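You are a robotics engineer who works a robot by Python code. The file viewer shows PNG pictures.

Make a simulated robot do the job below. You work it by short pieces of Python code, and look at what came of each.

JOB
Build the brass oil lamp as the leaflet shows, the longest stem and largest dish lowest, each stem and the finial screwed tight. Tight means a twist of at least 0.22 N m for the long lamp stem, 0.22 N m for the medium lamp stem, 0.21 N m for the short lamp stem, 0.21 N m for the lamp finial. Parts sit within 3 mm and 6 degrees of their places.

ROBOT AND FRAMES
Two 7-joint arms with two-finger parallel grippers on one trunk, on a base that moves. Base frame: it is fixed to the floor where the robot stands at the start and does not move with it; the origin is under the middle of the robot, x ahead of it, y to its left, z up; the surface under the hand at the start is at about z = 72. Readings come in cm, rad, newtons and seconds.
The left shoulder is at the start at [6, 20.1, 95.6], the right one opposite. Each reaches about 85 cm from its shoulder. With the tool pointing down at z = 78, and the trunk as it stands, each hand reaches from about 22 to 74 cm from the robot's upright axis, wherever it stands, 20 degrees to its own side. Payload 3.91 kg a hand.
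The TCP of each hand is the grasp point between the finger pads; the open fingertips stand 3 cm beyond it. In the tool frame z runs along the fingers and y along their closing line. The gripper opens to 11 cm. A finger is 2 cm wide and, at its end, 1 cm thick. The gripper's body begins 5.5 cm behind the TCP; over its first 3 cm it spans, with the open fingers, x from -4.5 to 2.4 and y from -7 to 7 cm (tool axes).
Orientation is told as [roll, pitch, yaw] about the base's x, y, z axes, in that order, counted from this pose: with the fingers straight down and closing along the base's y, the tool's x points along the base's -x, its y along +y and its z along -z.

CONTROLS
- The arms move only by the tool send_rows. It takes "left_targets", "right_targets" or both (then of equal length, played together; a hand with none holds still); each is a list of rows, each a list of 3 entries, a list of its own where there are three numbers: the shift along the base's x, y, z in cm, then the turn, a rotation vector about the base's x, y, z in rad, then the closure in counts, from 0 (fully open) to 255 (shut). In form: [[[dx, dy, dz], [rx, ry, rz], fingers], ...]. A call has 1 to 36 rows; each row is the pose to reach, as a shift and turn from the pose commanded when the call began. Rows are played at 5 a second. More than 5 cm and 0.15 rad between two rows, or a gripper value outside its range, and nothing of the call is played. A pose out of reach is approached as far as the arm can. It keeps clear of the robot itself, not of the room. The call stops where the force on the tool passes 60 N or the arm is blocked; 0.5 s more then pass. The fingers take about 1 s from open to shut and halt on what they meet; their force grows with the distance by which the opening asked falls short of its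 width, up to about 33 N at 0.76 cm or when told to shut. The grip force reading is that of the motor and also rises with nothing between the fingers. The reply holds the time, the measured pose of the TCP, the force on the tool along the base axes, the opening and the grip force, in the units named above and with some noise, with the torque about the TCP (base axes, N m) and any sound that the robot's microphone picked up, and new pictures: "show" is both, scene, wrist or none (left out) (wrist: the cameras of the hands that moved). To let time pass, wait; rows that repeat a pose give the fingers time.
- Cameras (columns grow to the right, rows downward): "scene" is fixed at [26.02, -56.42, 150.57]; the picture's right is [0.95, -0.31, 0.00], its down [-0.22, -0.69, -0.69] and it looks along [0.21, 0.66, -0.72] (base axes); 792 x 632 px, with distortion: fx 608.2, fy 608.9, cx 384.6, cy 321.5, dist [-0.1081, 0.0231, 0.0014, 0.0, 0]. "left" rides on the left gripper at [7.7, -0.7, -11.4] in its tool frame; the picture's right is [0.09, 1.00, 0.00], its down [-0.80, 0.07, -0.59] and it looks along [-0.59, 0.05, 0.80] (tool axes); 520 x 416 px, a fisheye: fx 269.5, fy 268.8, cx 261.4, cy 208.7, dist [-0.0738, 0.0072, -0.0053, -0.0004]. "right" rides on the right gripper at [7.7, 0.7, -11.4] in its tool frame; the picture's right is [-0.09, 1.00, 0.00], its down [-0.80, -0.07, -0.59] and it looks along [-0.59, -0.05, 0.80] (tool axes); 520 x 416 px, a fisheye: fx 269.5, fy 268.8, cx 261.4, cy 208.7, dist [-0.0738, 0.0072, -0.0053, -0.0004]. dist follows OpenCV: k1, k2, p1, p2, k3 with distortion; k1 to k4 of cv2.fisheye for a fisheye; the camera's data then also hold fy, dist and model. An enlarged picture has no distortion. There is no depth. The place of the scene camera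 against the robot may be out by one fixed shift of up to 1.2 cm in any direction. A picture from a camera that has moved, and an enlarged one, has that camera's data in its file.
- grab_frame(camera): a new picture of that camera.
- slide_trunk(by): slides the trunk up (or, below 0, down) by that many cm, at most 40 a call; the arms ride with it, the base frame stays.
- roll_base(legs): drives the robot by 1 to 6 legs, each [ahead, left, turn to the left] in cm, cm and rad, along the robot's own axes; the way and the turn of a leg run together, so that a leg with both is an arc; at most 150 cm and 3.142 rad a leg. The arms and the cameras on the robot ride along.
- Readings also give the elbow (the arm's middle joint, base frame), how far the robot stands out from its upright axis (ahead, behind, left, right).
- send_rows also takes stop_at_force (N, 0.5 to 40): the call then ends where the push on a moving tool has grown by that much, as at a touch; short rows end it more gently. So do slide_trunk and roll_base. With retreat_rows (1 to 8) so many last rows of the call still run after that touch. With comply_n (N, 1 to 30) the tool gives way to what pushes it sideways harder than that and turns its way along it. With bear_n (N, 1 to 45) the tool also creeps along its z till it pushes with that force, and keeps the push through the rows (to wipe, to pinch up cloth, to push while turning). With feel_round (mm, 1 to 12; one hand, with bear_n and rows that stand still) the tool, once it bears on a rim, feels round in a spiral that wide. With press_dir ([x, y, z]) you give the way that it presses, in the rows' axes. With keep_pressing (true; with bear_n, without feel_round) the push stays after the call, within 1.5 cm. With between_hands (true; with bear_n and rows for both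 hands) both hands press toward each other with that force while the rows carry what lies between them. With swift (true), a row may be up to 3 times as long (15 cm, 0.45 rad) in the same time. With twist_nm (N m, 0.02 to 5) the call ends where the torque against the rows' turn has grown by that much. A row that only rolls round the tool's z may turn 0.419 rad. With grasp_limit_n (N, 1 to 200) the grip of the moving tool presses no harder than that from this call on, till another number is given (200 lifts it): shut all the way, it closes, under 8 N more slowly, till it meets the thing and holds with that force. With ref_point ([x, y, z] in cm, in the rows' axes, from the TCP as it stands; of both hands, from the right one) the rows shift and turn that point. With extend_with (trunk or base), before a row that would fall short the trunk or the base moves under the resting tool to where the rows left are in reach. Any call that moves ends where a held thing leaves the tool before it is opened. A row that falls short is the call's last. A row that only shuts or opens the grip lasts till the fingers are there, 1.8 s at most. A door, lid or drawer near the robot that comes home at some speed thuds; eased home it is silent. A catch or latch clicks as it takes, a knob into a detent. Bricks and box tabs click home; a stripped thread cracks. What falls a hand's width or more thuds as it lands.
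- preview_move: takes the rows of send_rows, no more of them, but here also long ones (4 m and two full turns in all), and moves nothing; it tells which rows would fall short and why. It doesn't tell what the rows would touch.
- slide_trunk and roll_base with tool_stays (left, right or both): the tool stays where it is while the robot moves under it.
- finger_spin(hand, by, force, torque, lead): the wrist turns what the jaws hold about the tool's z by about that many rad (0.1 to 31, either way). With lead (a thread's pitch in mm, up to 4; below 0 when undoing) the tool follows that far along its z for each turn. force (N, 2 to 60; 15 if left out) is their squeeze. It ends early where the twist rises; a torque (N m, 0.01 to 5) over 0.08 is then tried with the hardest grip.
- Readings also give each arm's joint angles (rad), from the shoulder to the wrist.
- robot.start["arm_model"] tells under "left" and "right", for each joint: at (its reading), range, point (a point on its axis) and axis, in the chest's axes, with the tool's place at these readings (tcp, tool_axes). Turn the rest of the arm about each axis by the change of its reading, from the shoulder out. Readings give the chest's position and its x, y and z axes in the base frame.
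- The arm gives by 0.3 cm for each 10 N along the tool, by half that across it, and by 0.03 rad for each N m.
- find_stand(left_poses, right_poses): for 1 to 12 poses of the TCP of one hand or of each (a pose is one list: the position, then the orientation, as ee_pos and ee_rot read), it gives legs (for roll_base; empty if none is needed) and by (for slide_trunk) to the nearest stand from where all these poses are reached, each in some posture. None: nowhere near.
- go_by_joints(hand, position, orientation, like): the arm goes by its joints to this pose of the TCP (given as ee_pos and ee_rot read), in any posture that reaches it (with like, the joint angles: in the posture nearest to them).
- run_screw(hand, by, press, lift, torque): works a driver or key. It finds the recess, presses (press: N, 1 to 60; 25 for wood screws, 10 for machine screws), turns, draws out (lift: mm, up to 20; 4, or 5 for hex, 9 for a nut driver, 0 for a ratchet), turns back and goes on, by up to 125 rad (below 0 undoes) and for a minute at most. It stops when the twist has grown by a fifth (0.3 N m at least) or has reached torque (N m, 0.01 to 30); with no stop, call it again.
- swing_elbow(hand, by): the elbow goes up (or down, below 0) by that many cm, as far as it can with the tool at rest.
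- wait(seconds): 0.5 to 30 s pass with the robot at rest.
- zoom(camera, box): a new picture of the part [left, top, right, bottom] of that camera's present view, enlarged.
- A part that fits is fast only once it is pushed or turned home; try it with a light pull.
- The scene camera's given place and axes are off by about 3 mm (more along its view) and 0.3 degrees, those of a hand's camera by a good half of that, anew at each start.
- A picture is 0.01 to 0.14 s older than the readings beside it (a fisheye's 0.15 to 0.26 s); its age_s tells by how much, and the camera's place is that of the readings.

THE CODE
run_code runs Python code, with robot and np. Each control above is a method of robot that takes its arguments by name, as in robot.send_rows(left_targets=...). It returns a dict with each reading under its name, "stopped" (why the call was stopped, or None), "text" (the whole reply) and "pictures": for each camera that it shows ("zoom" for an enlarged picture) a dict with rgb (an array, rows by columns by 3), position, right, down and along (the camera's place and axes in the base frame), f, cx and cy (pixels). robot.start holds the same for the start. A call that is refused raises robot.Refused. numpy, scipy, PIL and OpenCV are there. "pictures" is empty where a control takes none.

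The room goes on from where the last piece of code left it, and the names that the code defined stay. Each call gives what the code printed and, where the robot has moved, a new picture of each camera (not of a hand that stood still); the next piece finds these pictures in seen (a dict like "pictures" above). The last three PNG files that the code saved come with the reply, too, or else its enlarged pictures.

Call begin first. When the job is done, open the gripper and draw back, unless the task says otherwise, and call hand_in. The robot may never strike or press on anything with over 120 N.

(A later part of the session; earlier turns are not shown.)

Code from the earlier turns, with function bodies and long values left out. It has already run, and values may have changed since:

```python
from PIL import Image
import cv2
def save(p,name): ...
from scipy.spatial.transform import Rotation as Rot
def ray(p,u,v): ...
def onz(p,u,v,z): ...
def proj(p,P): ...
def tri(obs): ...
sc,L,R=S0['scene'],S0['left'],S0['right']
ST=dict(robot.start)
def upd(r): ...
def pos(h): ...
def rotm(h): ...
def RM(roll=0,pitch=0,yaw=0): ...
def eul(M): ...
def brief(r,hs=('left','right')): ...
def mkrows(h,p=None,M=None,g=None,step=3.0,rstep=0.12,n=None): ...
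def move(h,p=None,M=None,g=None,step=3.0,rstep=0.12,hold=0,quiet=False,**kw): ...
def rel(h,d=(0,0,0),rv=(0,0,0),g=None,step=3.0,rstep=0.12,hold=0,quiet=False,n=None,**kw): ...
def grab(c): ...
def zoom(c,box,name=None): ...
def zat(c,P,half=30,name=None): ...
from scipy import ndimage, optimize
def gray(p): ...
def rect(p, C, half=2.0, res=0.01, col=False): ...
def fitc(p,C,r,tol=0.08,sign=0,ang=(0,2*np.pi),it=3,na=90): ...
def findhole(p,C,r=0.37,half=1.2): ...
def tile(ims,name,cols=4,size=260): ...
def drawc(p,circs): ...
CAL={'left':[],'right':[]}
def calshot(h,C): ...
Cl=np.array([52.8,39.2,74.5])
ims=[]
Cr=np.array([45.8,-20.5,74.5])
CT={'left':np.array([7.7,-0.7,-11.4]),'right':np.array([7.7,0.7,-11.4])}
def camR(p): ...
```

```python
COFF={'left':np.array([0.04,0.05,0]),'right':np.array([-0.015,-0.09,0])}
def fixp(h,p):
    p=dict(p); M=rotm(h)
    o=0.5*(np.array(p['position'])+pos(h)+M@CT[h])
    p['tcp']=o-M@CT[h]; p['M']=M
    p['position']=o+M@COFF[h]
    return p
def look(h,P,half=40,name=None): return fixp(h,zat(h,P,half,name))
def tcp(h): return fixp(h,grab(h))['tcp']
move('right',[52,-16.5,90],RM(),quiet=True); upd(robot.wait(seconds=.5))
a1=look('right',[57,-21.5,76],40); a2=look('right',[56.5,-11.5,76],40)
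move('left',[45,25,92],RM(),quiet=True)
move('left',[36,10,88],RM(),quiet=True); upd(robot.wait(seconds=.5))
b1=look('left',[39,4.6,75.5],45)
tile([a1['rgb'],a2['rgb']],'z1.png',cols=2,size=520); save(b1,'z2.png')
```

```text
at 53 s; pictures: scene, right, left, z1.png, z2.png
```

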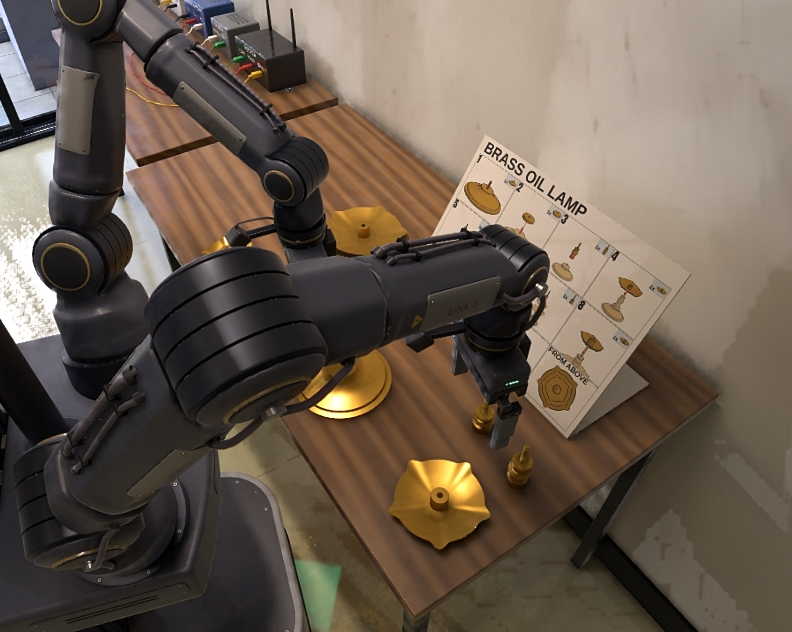

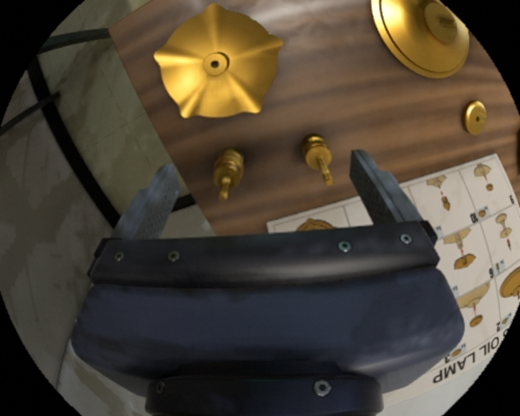

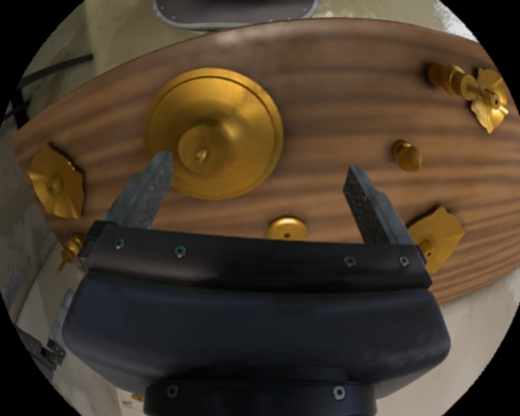

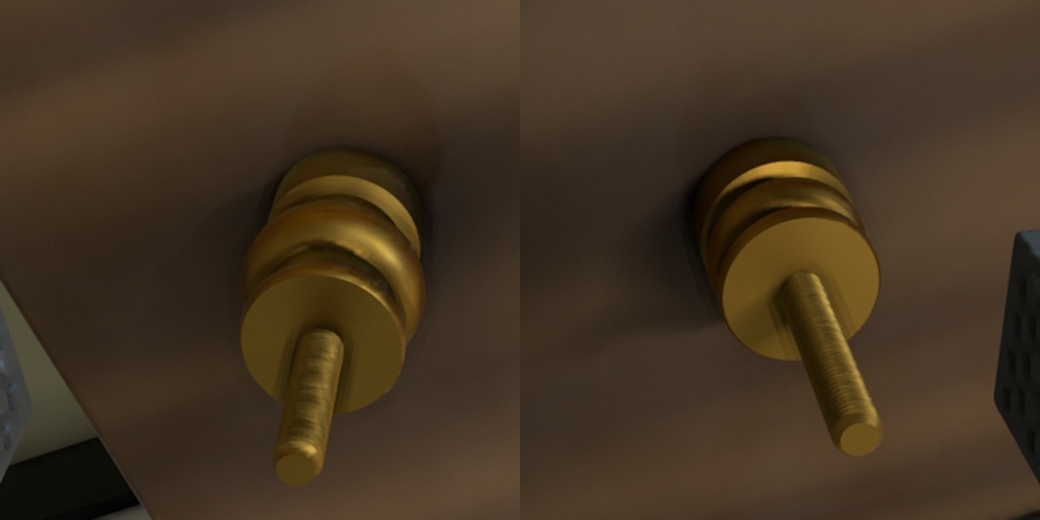

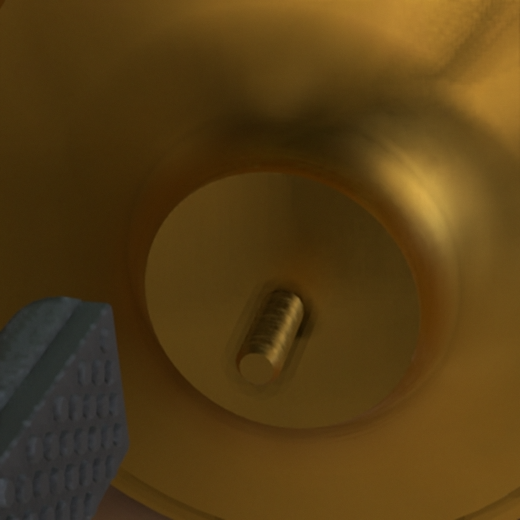

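```python
move('right',[42,-24,92],RM(),quiet=True); upd(robot.wait(seconds=.5))
a3=look('right',[57,-21.5,76],35); a4=look('right',[56.5,-11.5,76],35); a5=look('right',[39,4.6,75.5],40)
move('left',[39,5,86],RM(yaw=-1.57),quiet=True); upd(robot.wait(seconds=.5))
b2=look('left',[39,4.6,75.5],45); c2=look('left',[51.3,14.8,73],40)
move('left',[46,11,86],RM(yaw=0),quiet=True); upd(robot.wait(seconds=.5))
b3=look('left',[39,4.6,75.5],45); c3=look('left',[51.3,14.8,73],40)
tile([a3['rgb'],a4['rgb']],'z1.png',cols=2,size=520); tile([b2['rgb'],b3['rgb']],'z2.png',cols=2,size=520); tile([c2['rgb'],c3['rgb']],'z3.png',cols=2,size=520)
```

```text
at 64 s; pictures: scene, right, left, z1.png, z2.png, z3.png
```

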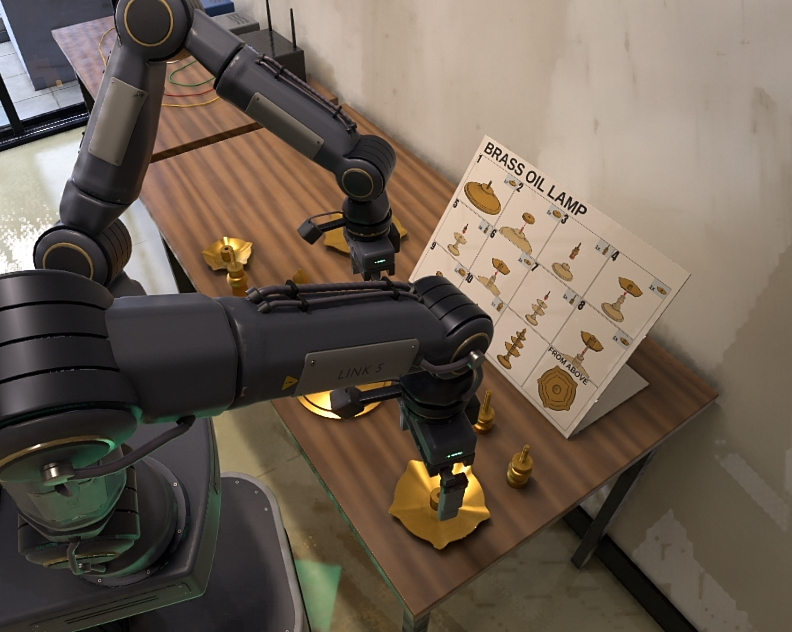

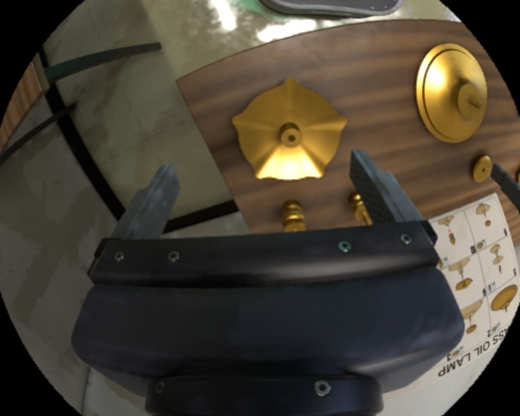

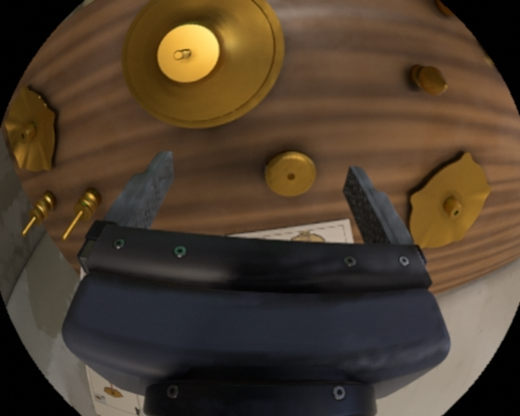

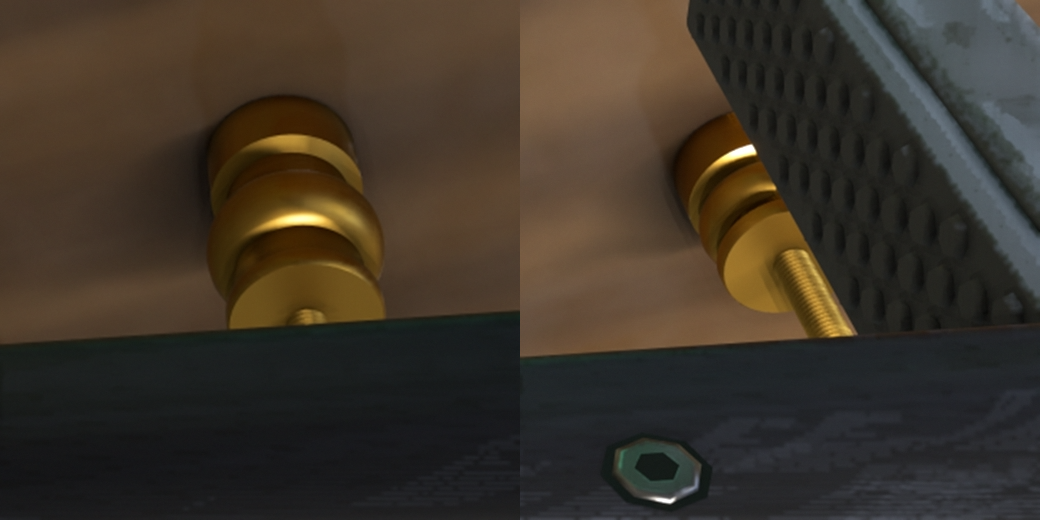

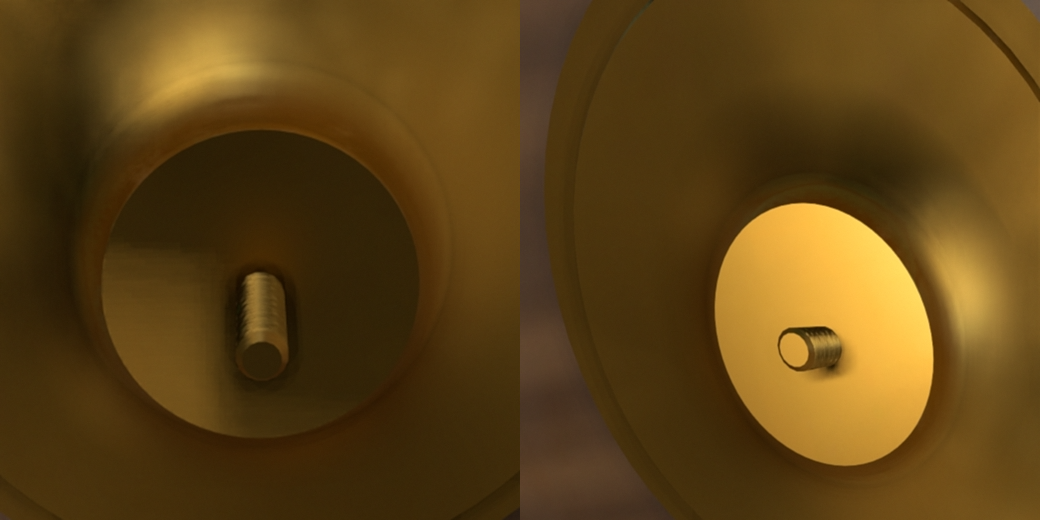

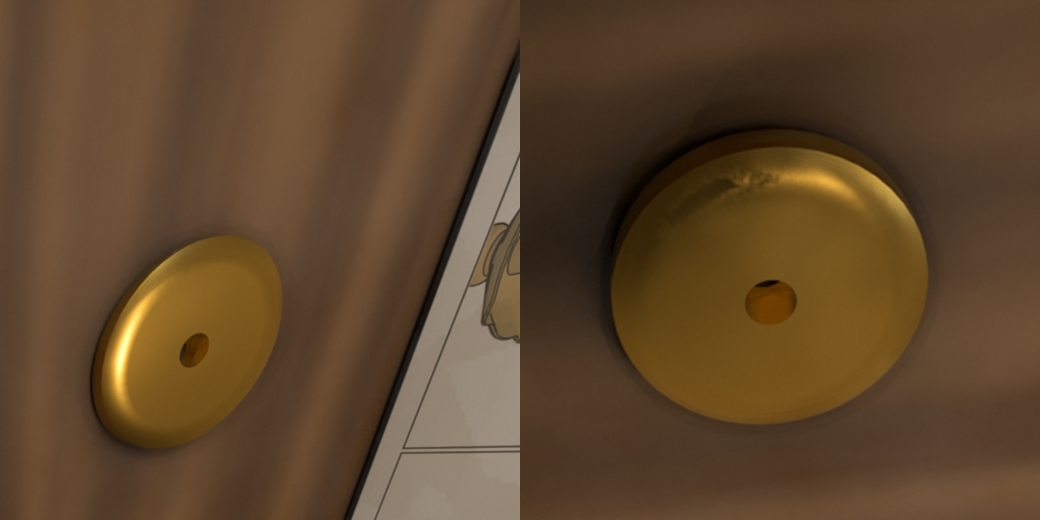

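```python
print('stud tip',tri([(b1,255.5,368),(b2,263,359),(b3,793-520,349)]))
def cobs(p,c): 
    u,v=proj(p,c)[0]; return (p,u,v)
ob=[]
for p,(u,v) in ((b1,(283,297)),(b2,(261,281)),(b3,(304,337))):
    c,rad,e=fitc(p,onz(p,u,v,75.4),2.4,0.25,it=5); print(c,rad,e); ob.append(cobs(p,c))
print('plateau',tri(ob))
print('collar hole',tri([(c2,194,350),(c3,251,302)]))
for p in (c2,c3): print(findhole(p,[51.6,14.8,73.2],0.42))
print('collar outer',fitc(c3,onz(c3,251,285,72.8),2.6,0.3,it=5))
# stems
print('med top',fitc(a1,onz(a1,323,342,77),1.4,0.2,it=5), 'short top',fitc(a2,onz(a2,280,287,76),1.4,0.2,it=5))
print('med',tri([(a1,323,342),(a3,306,316)]),'short',tri([(a2,280,287),(a4,272,261)]))
sz=zoom('scene',[460,380,550,495],'z1.png')
print(onz(sc,439.5,495,74.55))
```

```text
stud tip (array([39.208,  4.646, 78.575]), [0.04, 0.09, 0.08])
[39.162  4.621 75.4  ] 2.4370819114328195 0.030128108502275985
[39.18   4.318 75.4  ] 2.6455438189925355 0.002785070009083679
[39.304  4.551 75.4  ] 2.6478331311051364 0.0032698755489819487
plateau (array([39.205,  4.526, 75.496]), [0.13, 0.16, 0.11])
collar hole (array([50.731, 14.559, 74.938]), [0.01, 0.01])
(array([51.686, 14.698, 73.2  ]), np.float64(0.43476126893246286), 0.006402017045227915, 0.9182178974151611)
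(array([51.724, 14.874, 73.2  ]), np.float64(0.43597650825300677), 0.0026262343597126814, 0.7344541549682617)
collar outer (array([51.772, 14.892, 72.8  ]), np.float64(2.6963383376456154), 0.0033170878910631085)
med top (array([ 57.955, -20.779,  77.   ]), np.float64(1.3936869227709507), 0.005168760950219786) short top (array([ 56.842, -10.901,  76.   ]), np.float64(1.3737504904729199), 0.0027893628886577204)
med (array([ 57.897, -20.733,  76.918]), [0.02, 0.02]) short (array([ 56.777, -10.88 ,  75.962]), [0.03, 0.03])
[ 45.451 -21.023  74.55 ]
at 64 s; pictures: z1.png
```

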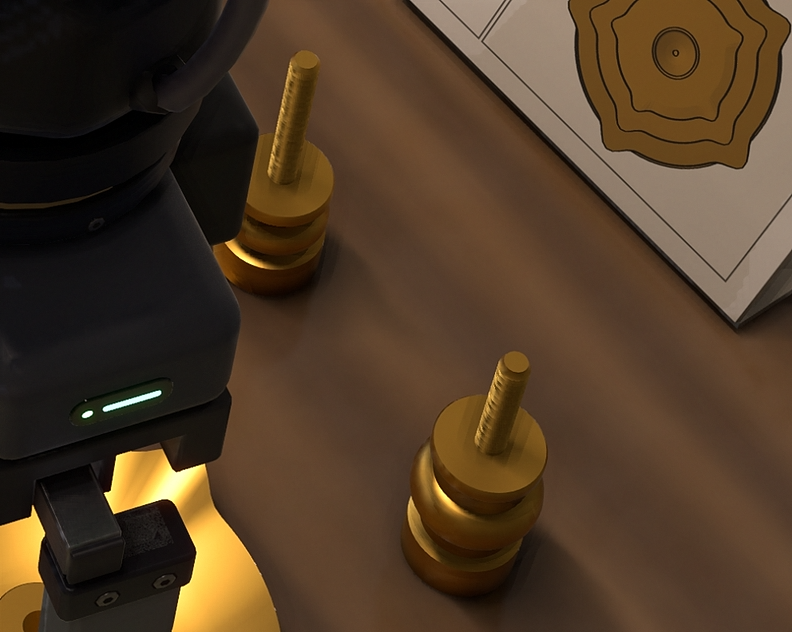

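```python
ob=[]
for p in (b1,b2,b3):
    c,rad,e=fitc(p,[39.21,4.62,76.0],2.58,0.15,it=5); print(c,rad,e); ob.append(cobs(p,c))
print('plateau',tri(ob))
def cnt(gap): return int(round(255*(1-gap/11.0)))
move('left',[51.7,14.85,79],RM(yaw=0.0),g=cnt(7.5),hold=3)
c4=look('left',[51.7,14.85,73],50)
h4=findhole(c4,[51.7,14.85,73.2],0.43); print(h4)
o4=fitc(c4,[51.7,14.85,72.8],2.68,0.15,it=4); print(o4)
print(tri([cobs(c4,h4[0]),cobs(c3,findhole(c3,[51.7,14.85,73.2],0.43)[0]),cobs(c2,findhole(c2,[51.7,14.85,73.2],0.43)[0])]))
Image.fromarray(drawc(c4,[h4[:2],o4[:2]])).save('z1.png')
```

```text
[39.169  4.681 76.   ] 2.5602321367707264 0.004149530048897843
[39.153  4.548 76.   ] 2.5736640263453934 0.0025669303677178235
[39.274  4.71  76.   ] 2.5756506121203038 0.004110630502582424
plateau (array([39.198,  4.653, 76.021]), [0.05, 0.1, 0.1])
t=65.4 stopped=None
  left pos [51.62 14.78 79.1 ] rot [ 0.004 -0.003  0.   ] F [-0.5  0.6 -0.4] T [ 0.   -0.01  0.02] gap 7.53 gf 0.0
  | left joints allow a turn about the tool's z of: [3.84, -3.665]
(array([51.781, 14.822, 73.2  ]), np.float64(0.4362285692175486), 0.0021214498682205762, 0.7565500736236572)
(array([51.823, 14.828, 72.8  ]), np.float64(2.712268206915246), 0.002476181271956701)
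(array([51.649, 14.782, 73.357]), [0.07, 0.06, 0.1])
at 65 s; pictures: scene, left, z1.png
```

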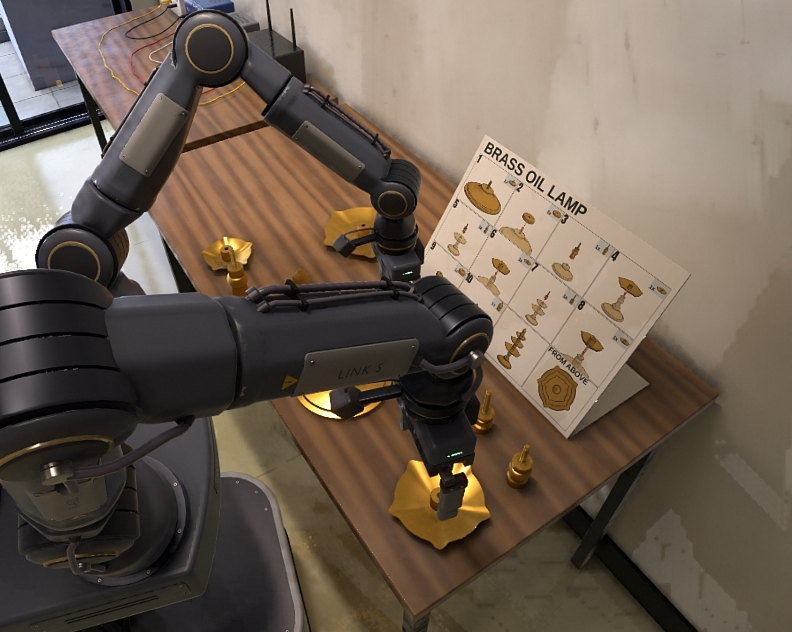

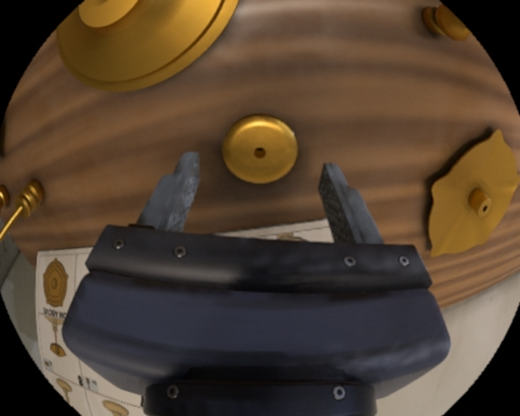

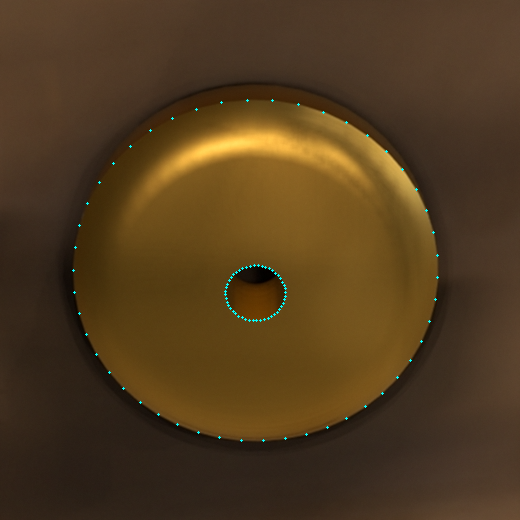

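```python
def goto(h,P,M=None,**kw):
    # move using the best estimate of the tcp
    return move(h,np.array(P,float)+pos(h)-tcp(h),M,**kw)
goto('left',[51.7,14.8,76.0],RM())
r=rel('left',[0,0,-1.4],n=14,stop_at_force=3); print(tcp('left'))
```

```text
t=66.4 stopped=None
  left pos [51.71 14.86 75.95] rot [-0.003  0.003  0.002] F [-0.9 -0.5 -0.2] T [-0.01 -0.03  0.01] gap 7.53 gf 0.1
  | left joints allow a turn about the tool's z of: [3.84, -3.665]
t=69.3 stopped=stopped in row 12 (left hand): the force on the tool changed by as much as was asked; the commanded pose now lies on the row's line, as far along as the tool got
  left pos [51.79 14.88 75.05] rot [-0.003  0.003  0.002] F [-0.2 -0.4  0.4] T [0.02 0.03 0.01] gap 7.53 gf 0.1
  | left joints allow a turn about the tool's z of: [3.84, -3.665]
  | stopped in row 12 (left hand): the force on the tool changed by as much as was asked; the commanded pose now lies on the row's line, as far along as the tool got
[51.797 14.836 75.082]
at 69 s; pictures: scene, left
```

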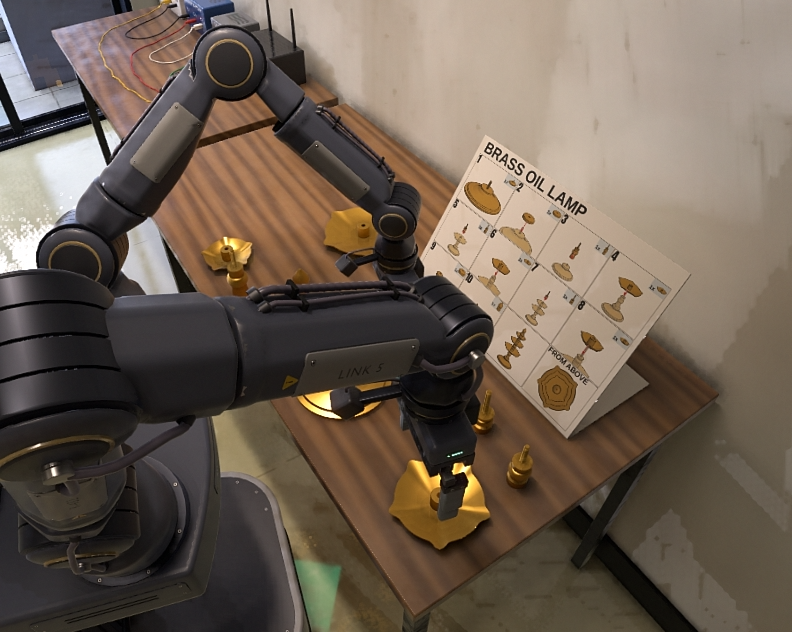

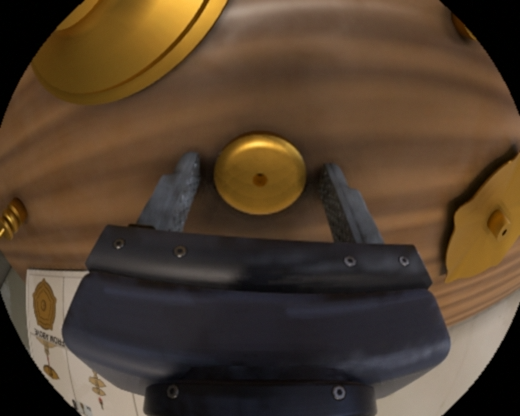

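```python
rel('left',[-0.05,0,0.1],quiet=True)
rel('left',g=255,hold=2,grasp_limit_n=25)
p=look('left',pos('left')+[0,0,-1.8],55); t0=p['tcp']
hh=findhole(p,[51.7,14.85,73.3],0.43); print(hh, 'in tool',p['M'].T@(hh[0]-t0))
rel('left',[0,0,8])
p=look('left',pos('left')+[0,0,-1.8],55); t1=p['tcp']
hh2=findhole(p,hh[0]-t0+t1,0.43); print(hh2,'in tool',p['M'].T@(hh2[0]-t1))
Image.fromarray(drawc(p,[hh2[:2]])).save('z1.png')
```

```text
t=71.1 stopped=None
  left pos [51.63 14.78 75.1 ] rot [-0.003  0.003  0.002] F [0.4 0.7 1.5] T [0.09 0.06 0.  ] gap 5.13 gf 24.0
  | left joints allow a turn about the tool's z of: [3.84, -3.665]
(array([50.92 , 14.684, 73.3  ]), np.float64(0.4061319660698867), 0.01544803933424399, 0.44200196862220764) in tool [ 0.742 -0.074  1.805]
t=72.2 stopped=None
  left pos [51.67 14.78 83.2 ] rot [-0.005  0.003  0.002] F [-0.1  0.1 -2.9] T [ 0.02 -0.01  0.01] gap 5.13 gf 23.3
  | left joints allow a turn about the tool's z of: [3.84, -3.665]
(array([51.641, 14.735, 81.379]), np.float64(0.4300950517905377), 0.002444457553279933, 0.8324158787727356) in tool [ 0.021 -0.005  1.803]
at 72 s; pictures: scene, left, z1.png
```

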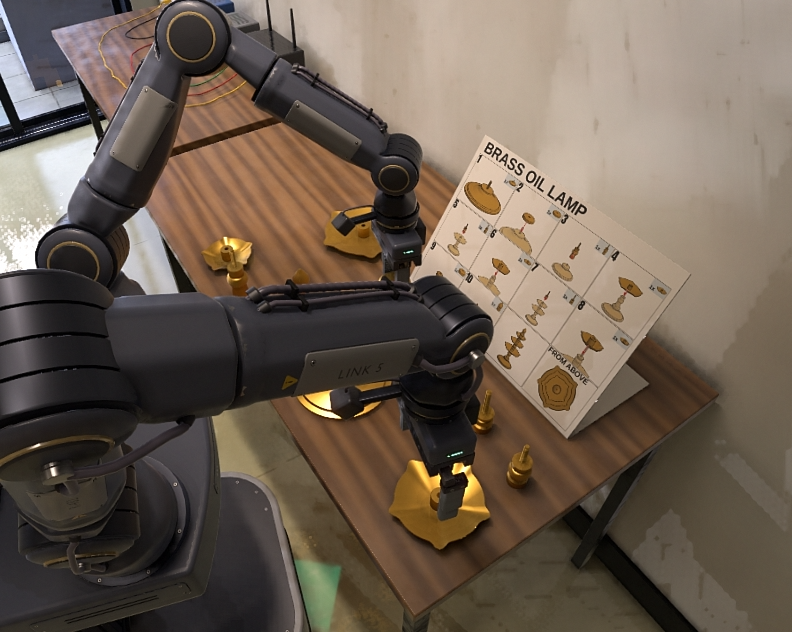

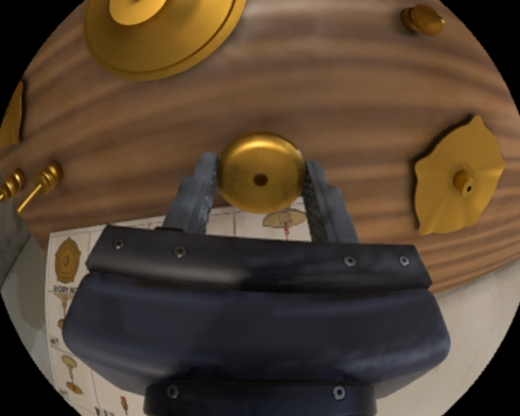

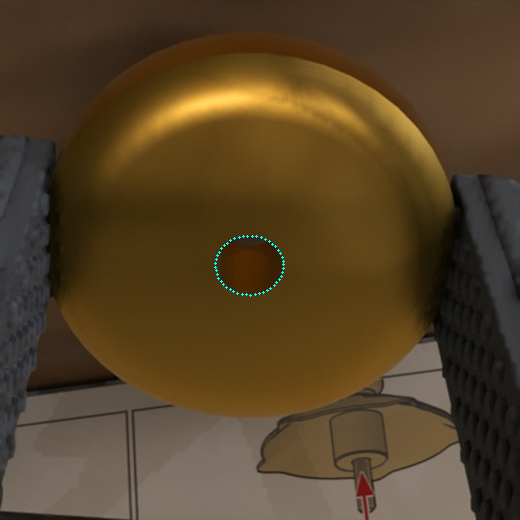

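```python
B=np.array([39.20,4.65])
goto('left',[B[0],B[1],84.5],RM(),step=2)
upd(robot.wait(seconds=.5))
p=look('left',[B[0],B[1],77.5],55); print(p['tcp'])
c=fitc(p,[B[0],B[1],76.0],2.57,0.15,ang=(np.pi*0.55,np.pi*1.45),it=4); print(c)
Image.fromarray(drawc(p,[c[:2],([B[0],B[1],78.57],0.3)])).save('z1.png')
```

```text
t=74.4 stopped=None
  left pos [39.33  4.75 84.53] rot [-0.003  0.001  0.002] F [ 0.1  0.5 -2.7] T [-0.03  0.    0.04] gap 5.13 gf 23.6
  | left joints allow a turn about the tool's z of: [4.363, -3.491]
[39.344  4.7   84.457]
(array([39.243,  4.557, 76.   ]), np.float64(2.5659181226901278), 0.002193964318703223)
at 75 s; pictures: scene, left, z1.png
```

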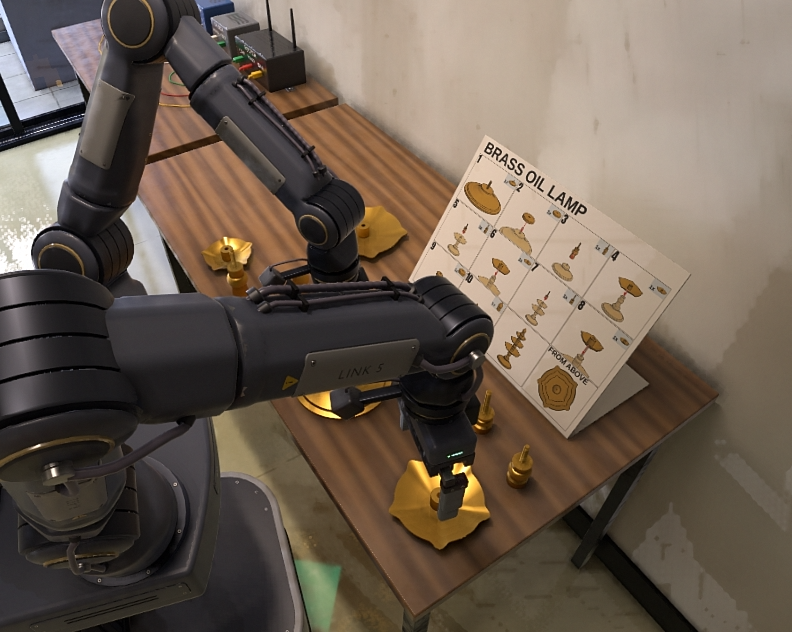

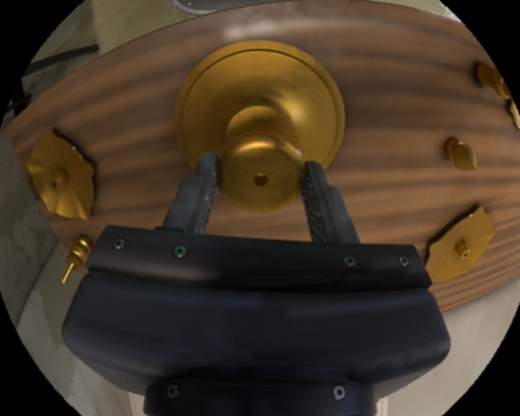

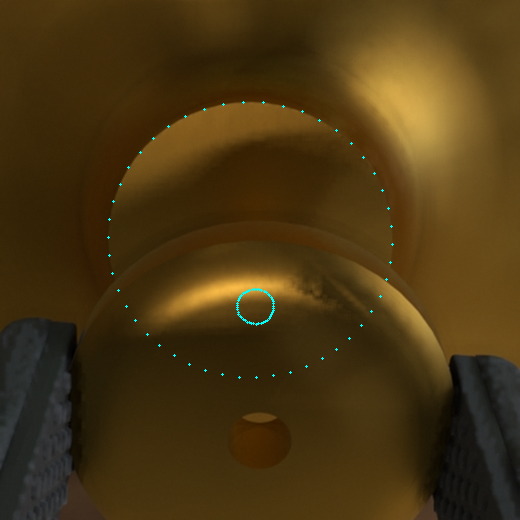

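```python
rel('left',[-0.08,-0.14,-2.3],step=1)
p=look('left',[B[0],B[1],76.5],55); print(p['tcp'])
c=fitc(p,[B[0],B[1],76.0],2.57,0.15,ang=(np.pi*0.62,np.pi*1.38),it=4); print(c, c[0]-p['tcp'])
r=rel('left',[0,0,-3.3],n=22,stop_at_force=4); print(tcp('left'))
z=look('left',pos('left')+[0,0,-1.8],55,'z1.png')
```

```text
t=75.9 stopped=None
  left pos [39.21  4.59 82.12] rot [0.003 0.001 0.002] F [ 1.1  0.2 -2.4] T [-0.04  0.01  0.  ] gap 5.13 gf 23.7
  | left joints allow a turn about the tool's z of: [4.363, -3.491]
[39.224  4.53  82.137]
(array([39.052,  4.474, 76.   ]), np.float64(2.52233725673432), 0.0016991350928496907) [-0.172 -0.056 -6.137]
t=80.7 stopped=stopped in row 22 (left hand): the force on the tool changed by as much as was asked; the commanded pose now lies on the row's line, as far along as the tool got
  left pos [39.19  4.54 79.11] rot [0.003 0.001 0.002] F [-0.3 -0.5 -0.3] T [-0.02  0.02 -0.01] gap 5.13 gf 23.5
  | left joints allow a turn about the tool's z of: [4.363, -3.491]
  | stopped in row 22 (left hand): the force on the tool changed by as much as was asked; the commanded pose now lies on the row's line, as far along as the tool got
[39.189  4.505 79.127]
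at 81 s; pictures: scene, left, z1.png
```

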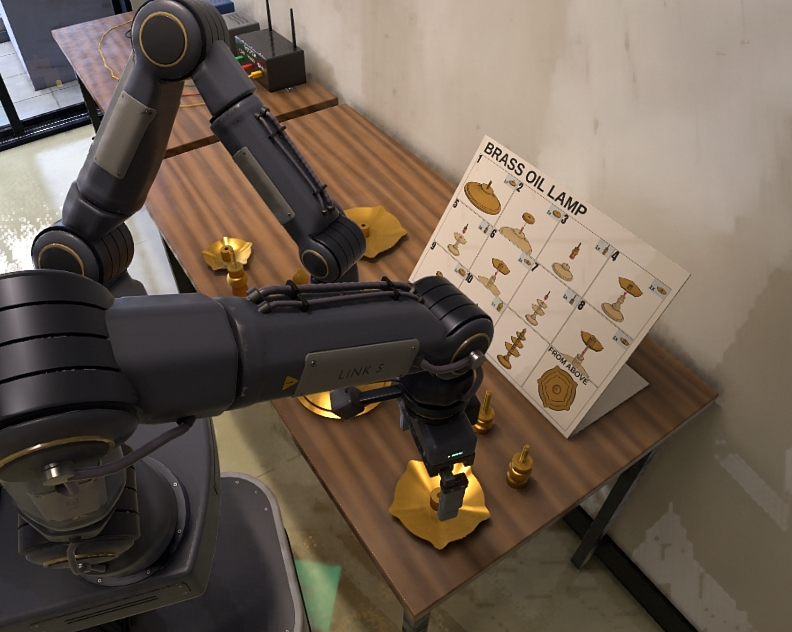

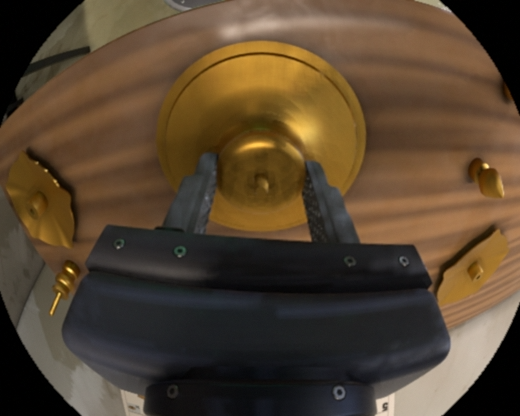

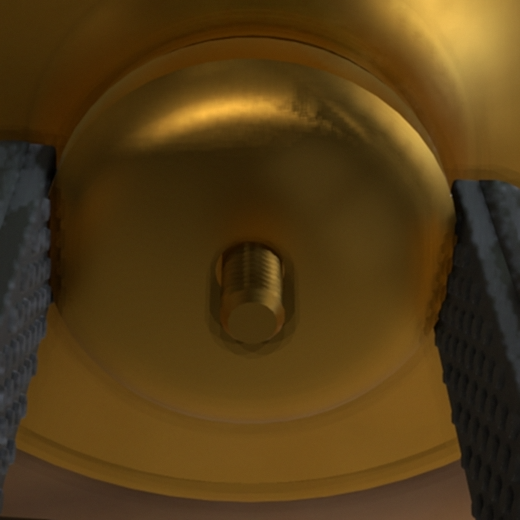

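```python
rel('left',g=cnt(7.5),hold=2,quiet=True)
rel('left',[0,0,6],quiet=True)
d1=look('left',[B[0],B[1],77.5],45)
rel('left',[0,0,7],quiet=True)
move('left',[30,26,92],RM(yaw=0.5),quiet=True); upd(robot.wait(seconds=.5))
e1=look('left',[25.8,30.3,78],45)
move('left',[24,30,91],RM(yaw=-0.6)); upd(robot.wait(seconds=.5))
e2=look('left',[25.8,30.3,78],45); f2=look('left',[37.3,27.3,75],40)
save(d1,'z1.png'); tile([e1['rgb'],e2['rgb']],'z2.png',cols=2,size=520)
```

```text
t=89.4 stopped=None
  left pos [23.85 29.87 91.03] rot [ 0.001 -0.006 -0.599] F [ 0.5 -0.1  0. ] T [ 0.02 -0.01  0.02] gap 7.53 gf 0.1
  | left joints allow a turn about the tool's z of: [3.316, -5.236]
at 90 s; pictures: scene, left, z1.png, z2.png
```

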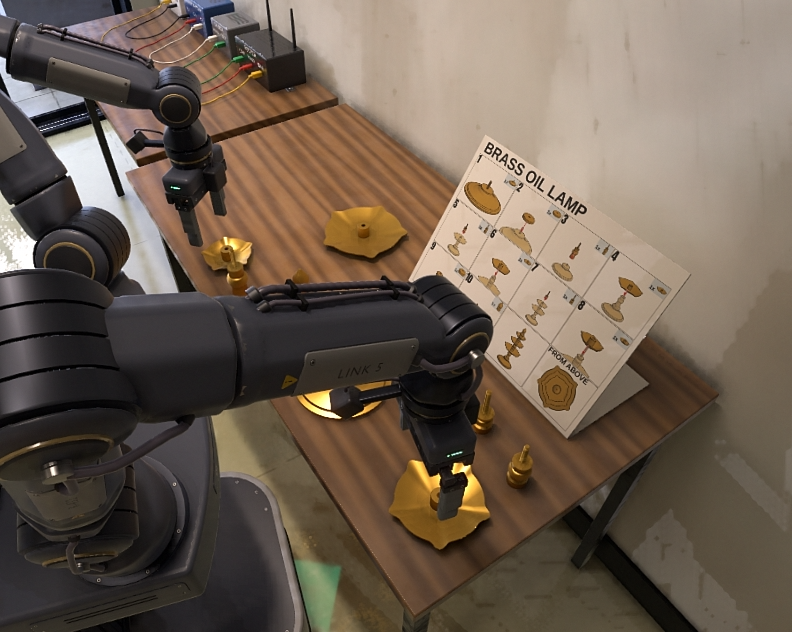

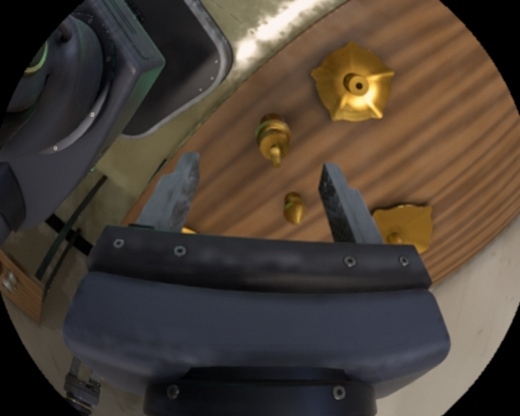

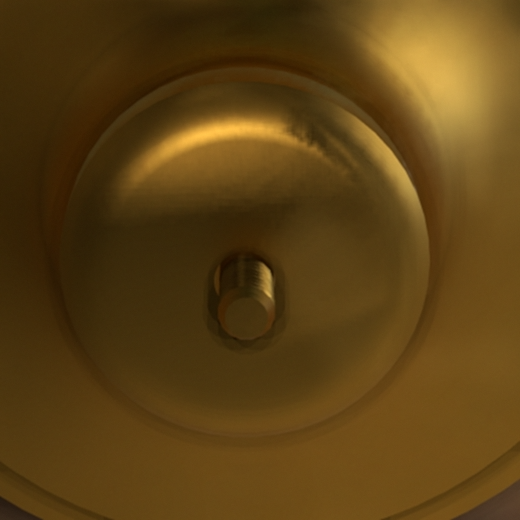

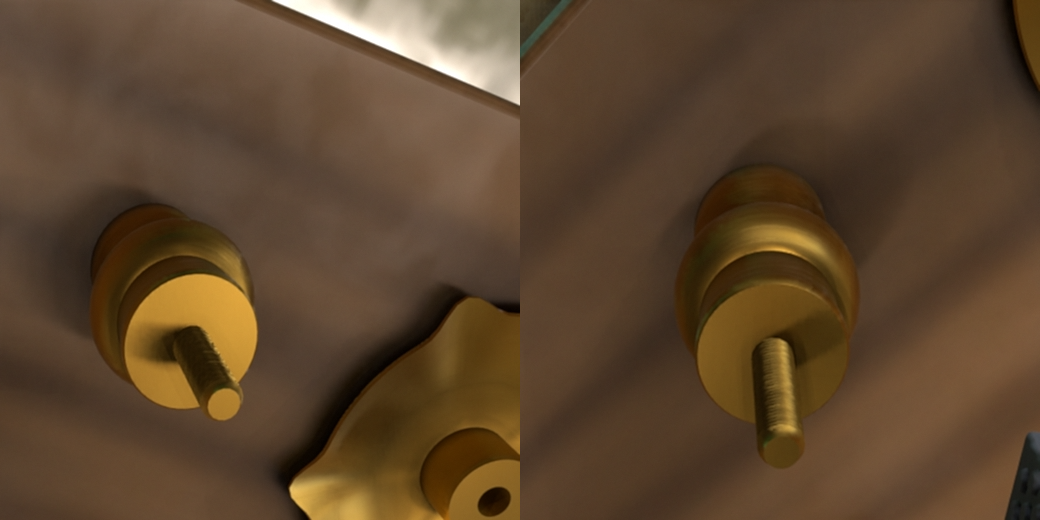

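```python
print('base stud',onz(d1,245,319,78.57))
tp=tri([(e1,223,403),(e2,781-520,450)]); print('tip',tp)
ob=[]
for p,(u,v) in ((e1,(191,340)),(e2,(253,351))):
    c,rad,e=fitc(p,onz(p,u,v,80.0),1.38,0.2,it=5); print(c,rad,e); ob.append(cobs(p,c))
print(tri(ob))
# side view with the hand camera
move('left',[24,30,95],RM(yaw=-0.6),quiet=True)
move('left',[34,44,90],RM(yaw=-1.9),quiet=True)
M=Rot.from_euler('z',-2.0).as_matrix()@RM(pitch=-0.9)
print(M[:,2])
print(robot.preview_move(left_targets=mkrows('left',[32,44,84],M))['text'])
sz=zoom('scene',[195,225,275,305],'z1.png')
```

```text
base stud [39.411  4.557 78.57 ]
tip (array([26.707, 29.843, 82.692]), [0.08, 0.08])
[26.632 29.555 80.   ] 1.3272136113143203 0.0029788033285899074
[26.221 29.977 80.   ] 1.3174723879927135 0.005383098190414715
(array([26.7  , 29.843, 78.995]), [0.07, 0.07])
[-0.326 -0.712 -0.622]
every row is in reach
at 93 s; pictures: scene, left, z1.png
```

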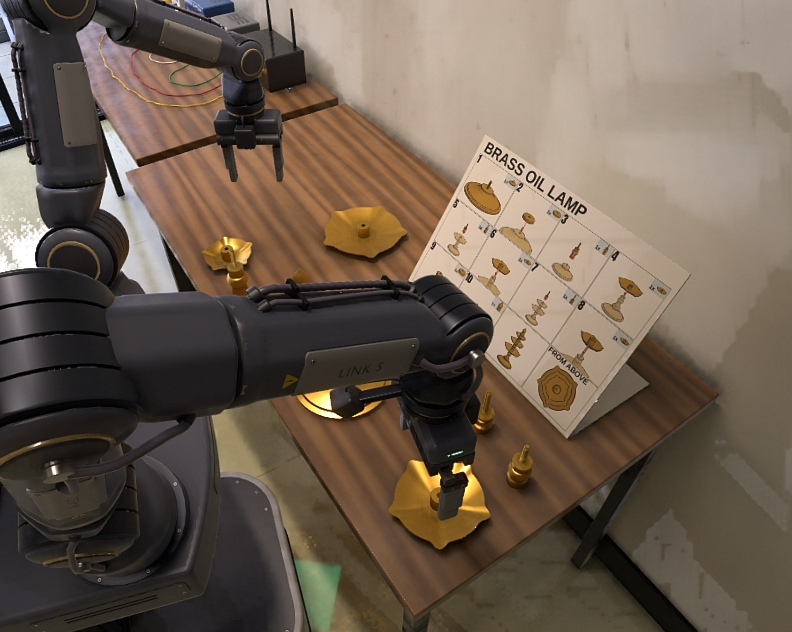

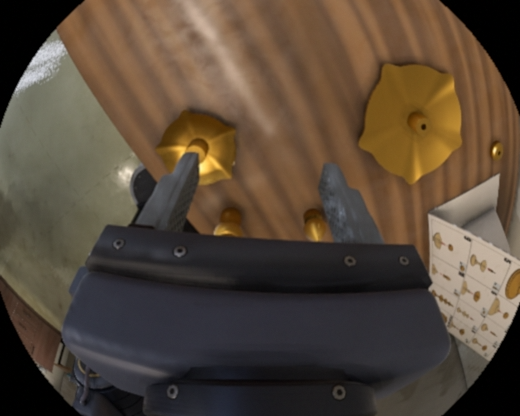

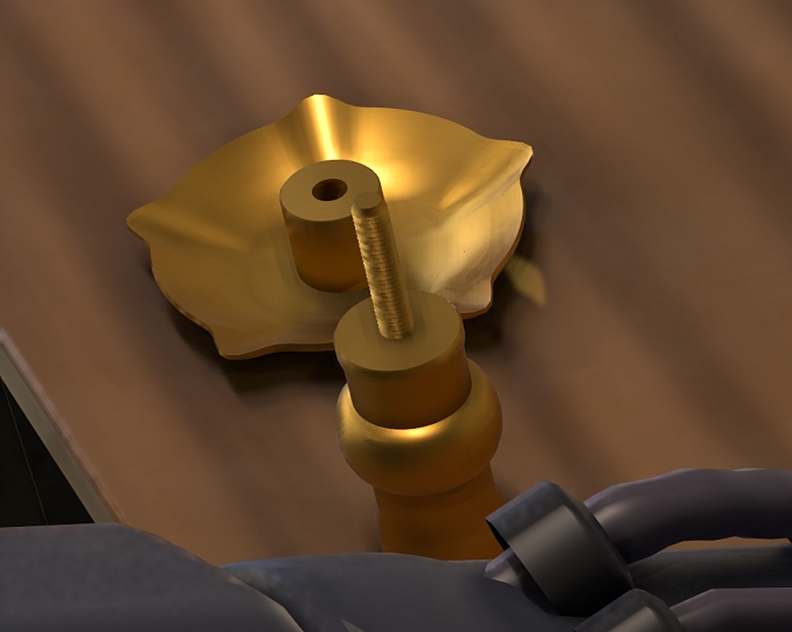

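```python
M=Rot.from_euler('z',-1.75).as_matrix()@RM(pitch=-1.05)
move('left',[35,46,85],M,g=0); upd(robot.wait(seconds=.5))
g1=look('left',[26.7,29.84,77.3],55); g2=look('left',[37.4,27.3,74.5],35)
def sideview(p,C,z0,z1,half=3,res=0.02,grid=True):
    # rectify onto the vertical plane through C facing the camera
    d=np.array([C[0],C[1]])-p['position'][:2]; d/=np.linalg.norm(d); e=np.array([d[1],-d[0]])
    s=np.arange(-half,half,res); z=np.arange(z1,z0,-res)
    P=np.stack([C[0]+e[0]*s[None]+0*z[:,None],C[1]+e[1]*s[None]+0*z[:,None],z[:,None]+0*s[None]],-1)
    uv=proj(p,P.reshape(-1,3)).reshape(len(z),len(s),2).astype(np.float32)
    im=cv2.remap(np.asarray(p['rgb']).astype(np.uint8),uv[...,0],uv[...,1],cv2.INTER_LINEAR)
    if grid:
        for zz in range(int(np.ceil(z0)),int(z1)+1):
            y=int(round((z1-zz)/res)); cv2.line(im,(0,y),(12,y),(0,255,255),1); cv2.line(im,(int(half/res)-3,y),(int(half/res)+3,y),(0,255,255),1); cv2.putText(im,str(zz),(14,y+4),0,0.4,(0,255,255))
        for ss in range(-int(half)+1,int(half)):
            x=int(round((ss+half)/res)); cv2.line(im,(x,0),(x,10),(0,255,255),1); cv2.line(im,(x,len(z)-10),(x,len(z)),(0,255,255),1)
    return im
Image.fromarray(np.hstack([sideview(g1,[26.7,29.84],71,84),sideview(g2,[37.4,27.3],71,84)])).save('z1.png')
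print(g1['position'])
```

```text
t=95.7 stopped=None
  left pos [35.02 45.95 84.88] rot [ 0.004 -1.048 -1.751] F [-0.1 -0.7 -1. ] T [0.02 0.   0.03] gap 11.01 gf 0.1
  | left joints allow a turn about the tool's z of: [0.349, -5.934]
[36.722 59.645 83.886]
at 96 s; pictures: scene, left, z1.png
```

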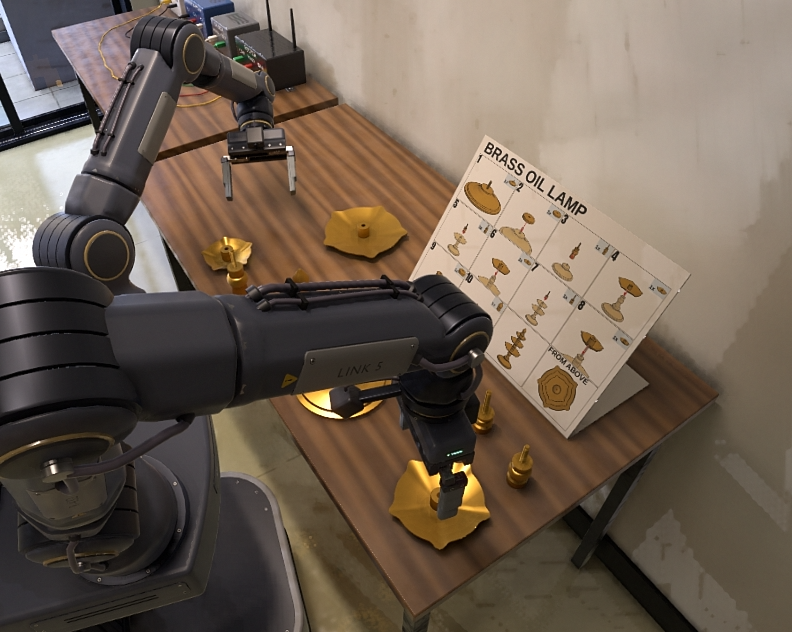

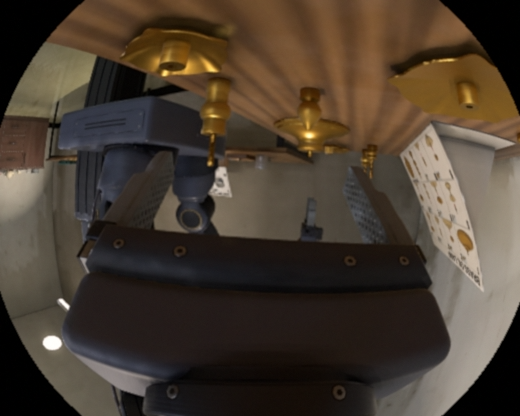

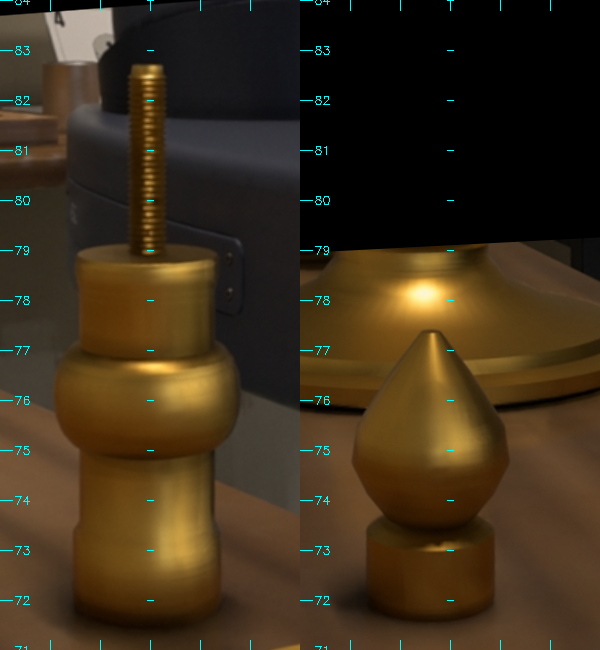

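```python
gz=look('left',[26.7,29.84,81],20)
im=sideview(gz,[26.7,29.84],79.2,82.4,half=0.6,res=0.005,grid=False).astype(float).mean(2)
prof=im[:,90:150].mean(1); prof-=ndimage.gaussian_filter1d(prof,30)
F=np.abs(np.fft.rfft(prof*np.hanning(len(prof)),8192)); f=np.fft.rfftfreq(8192,0.005); print('pitch cm',1/f[F[100:].argmax()+100])
LS=np.array([26.70,29.84])
move('left',[33,42,92],RM(yaw=-1.0),quiet=True)
goto('left',[LS[0],LS[1],88],RM(),g=cnt(6),rstep=0.14); upd(robot.wait(seconds=.5))
p=look('left',[LS[0],LS[1],79.5],45)
c=fitc(p,[LS[0],LS[1],79.0],1.38,0.15,it=4); print(c,p['tcp'])
Image.fromarray(drawc(p,[c[:2],([c[0][0],c[0][1],82.7],0.3)])).save('z1.png')
```

```text
pitch cm 0.1252599388379205
t=101.0 stopped=None
  left pos [26.68 29.86 87.98] rot [-0.002  0.003 -0.004] F [ 0.5 -0.4 -1.3] T [ 0.01 -0.02  0.01] gap 5.98 gf 0.3
  | left joints allow a turn about the tool's z of: [3.142, -2.967]
(array([26.77 , 29.756, 79.   ]), np.float64(1.4018886873439425), 0.009071415913989522) [26.693 29.771 88.01 ]
at 101 s; pictures: scene, left, z1.png
```

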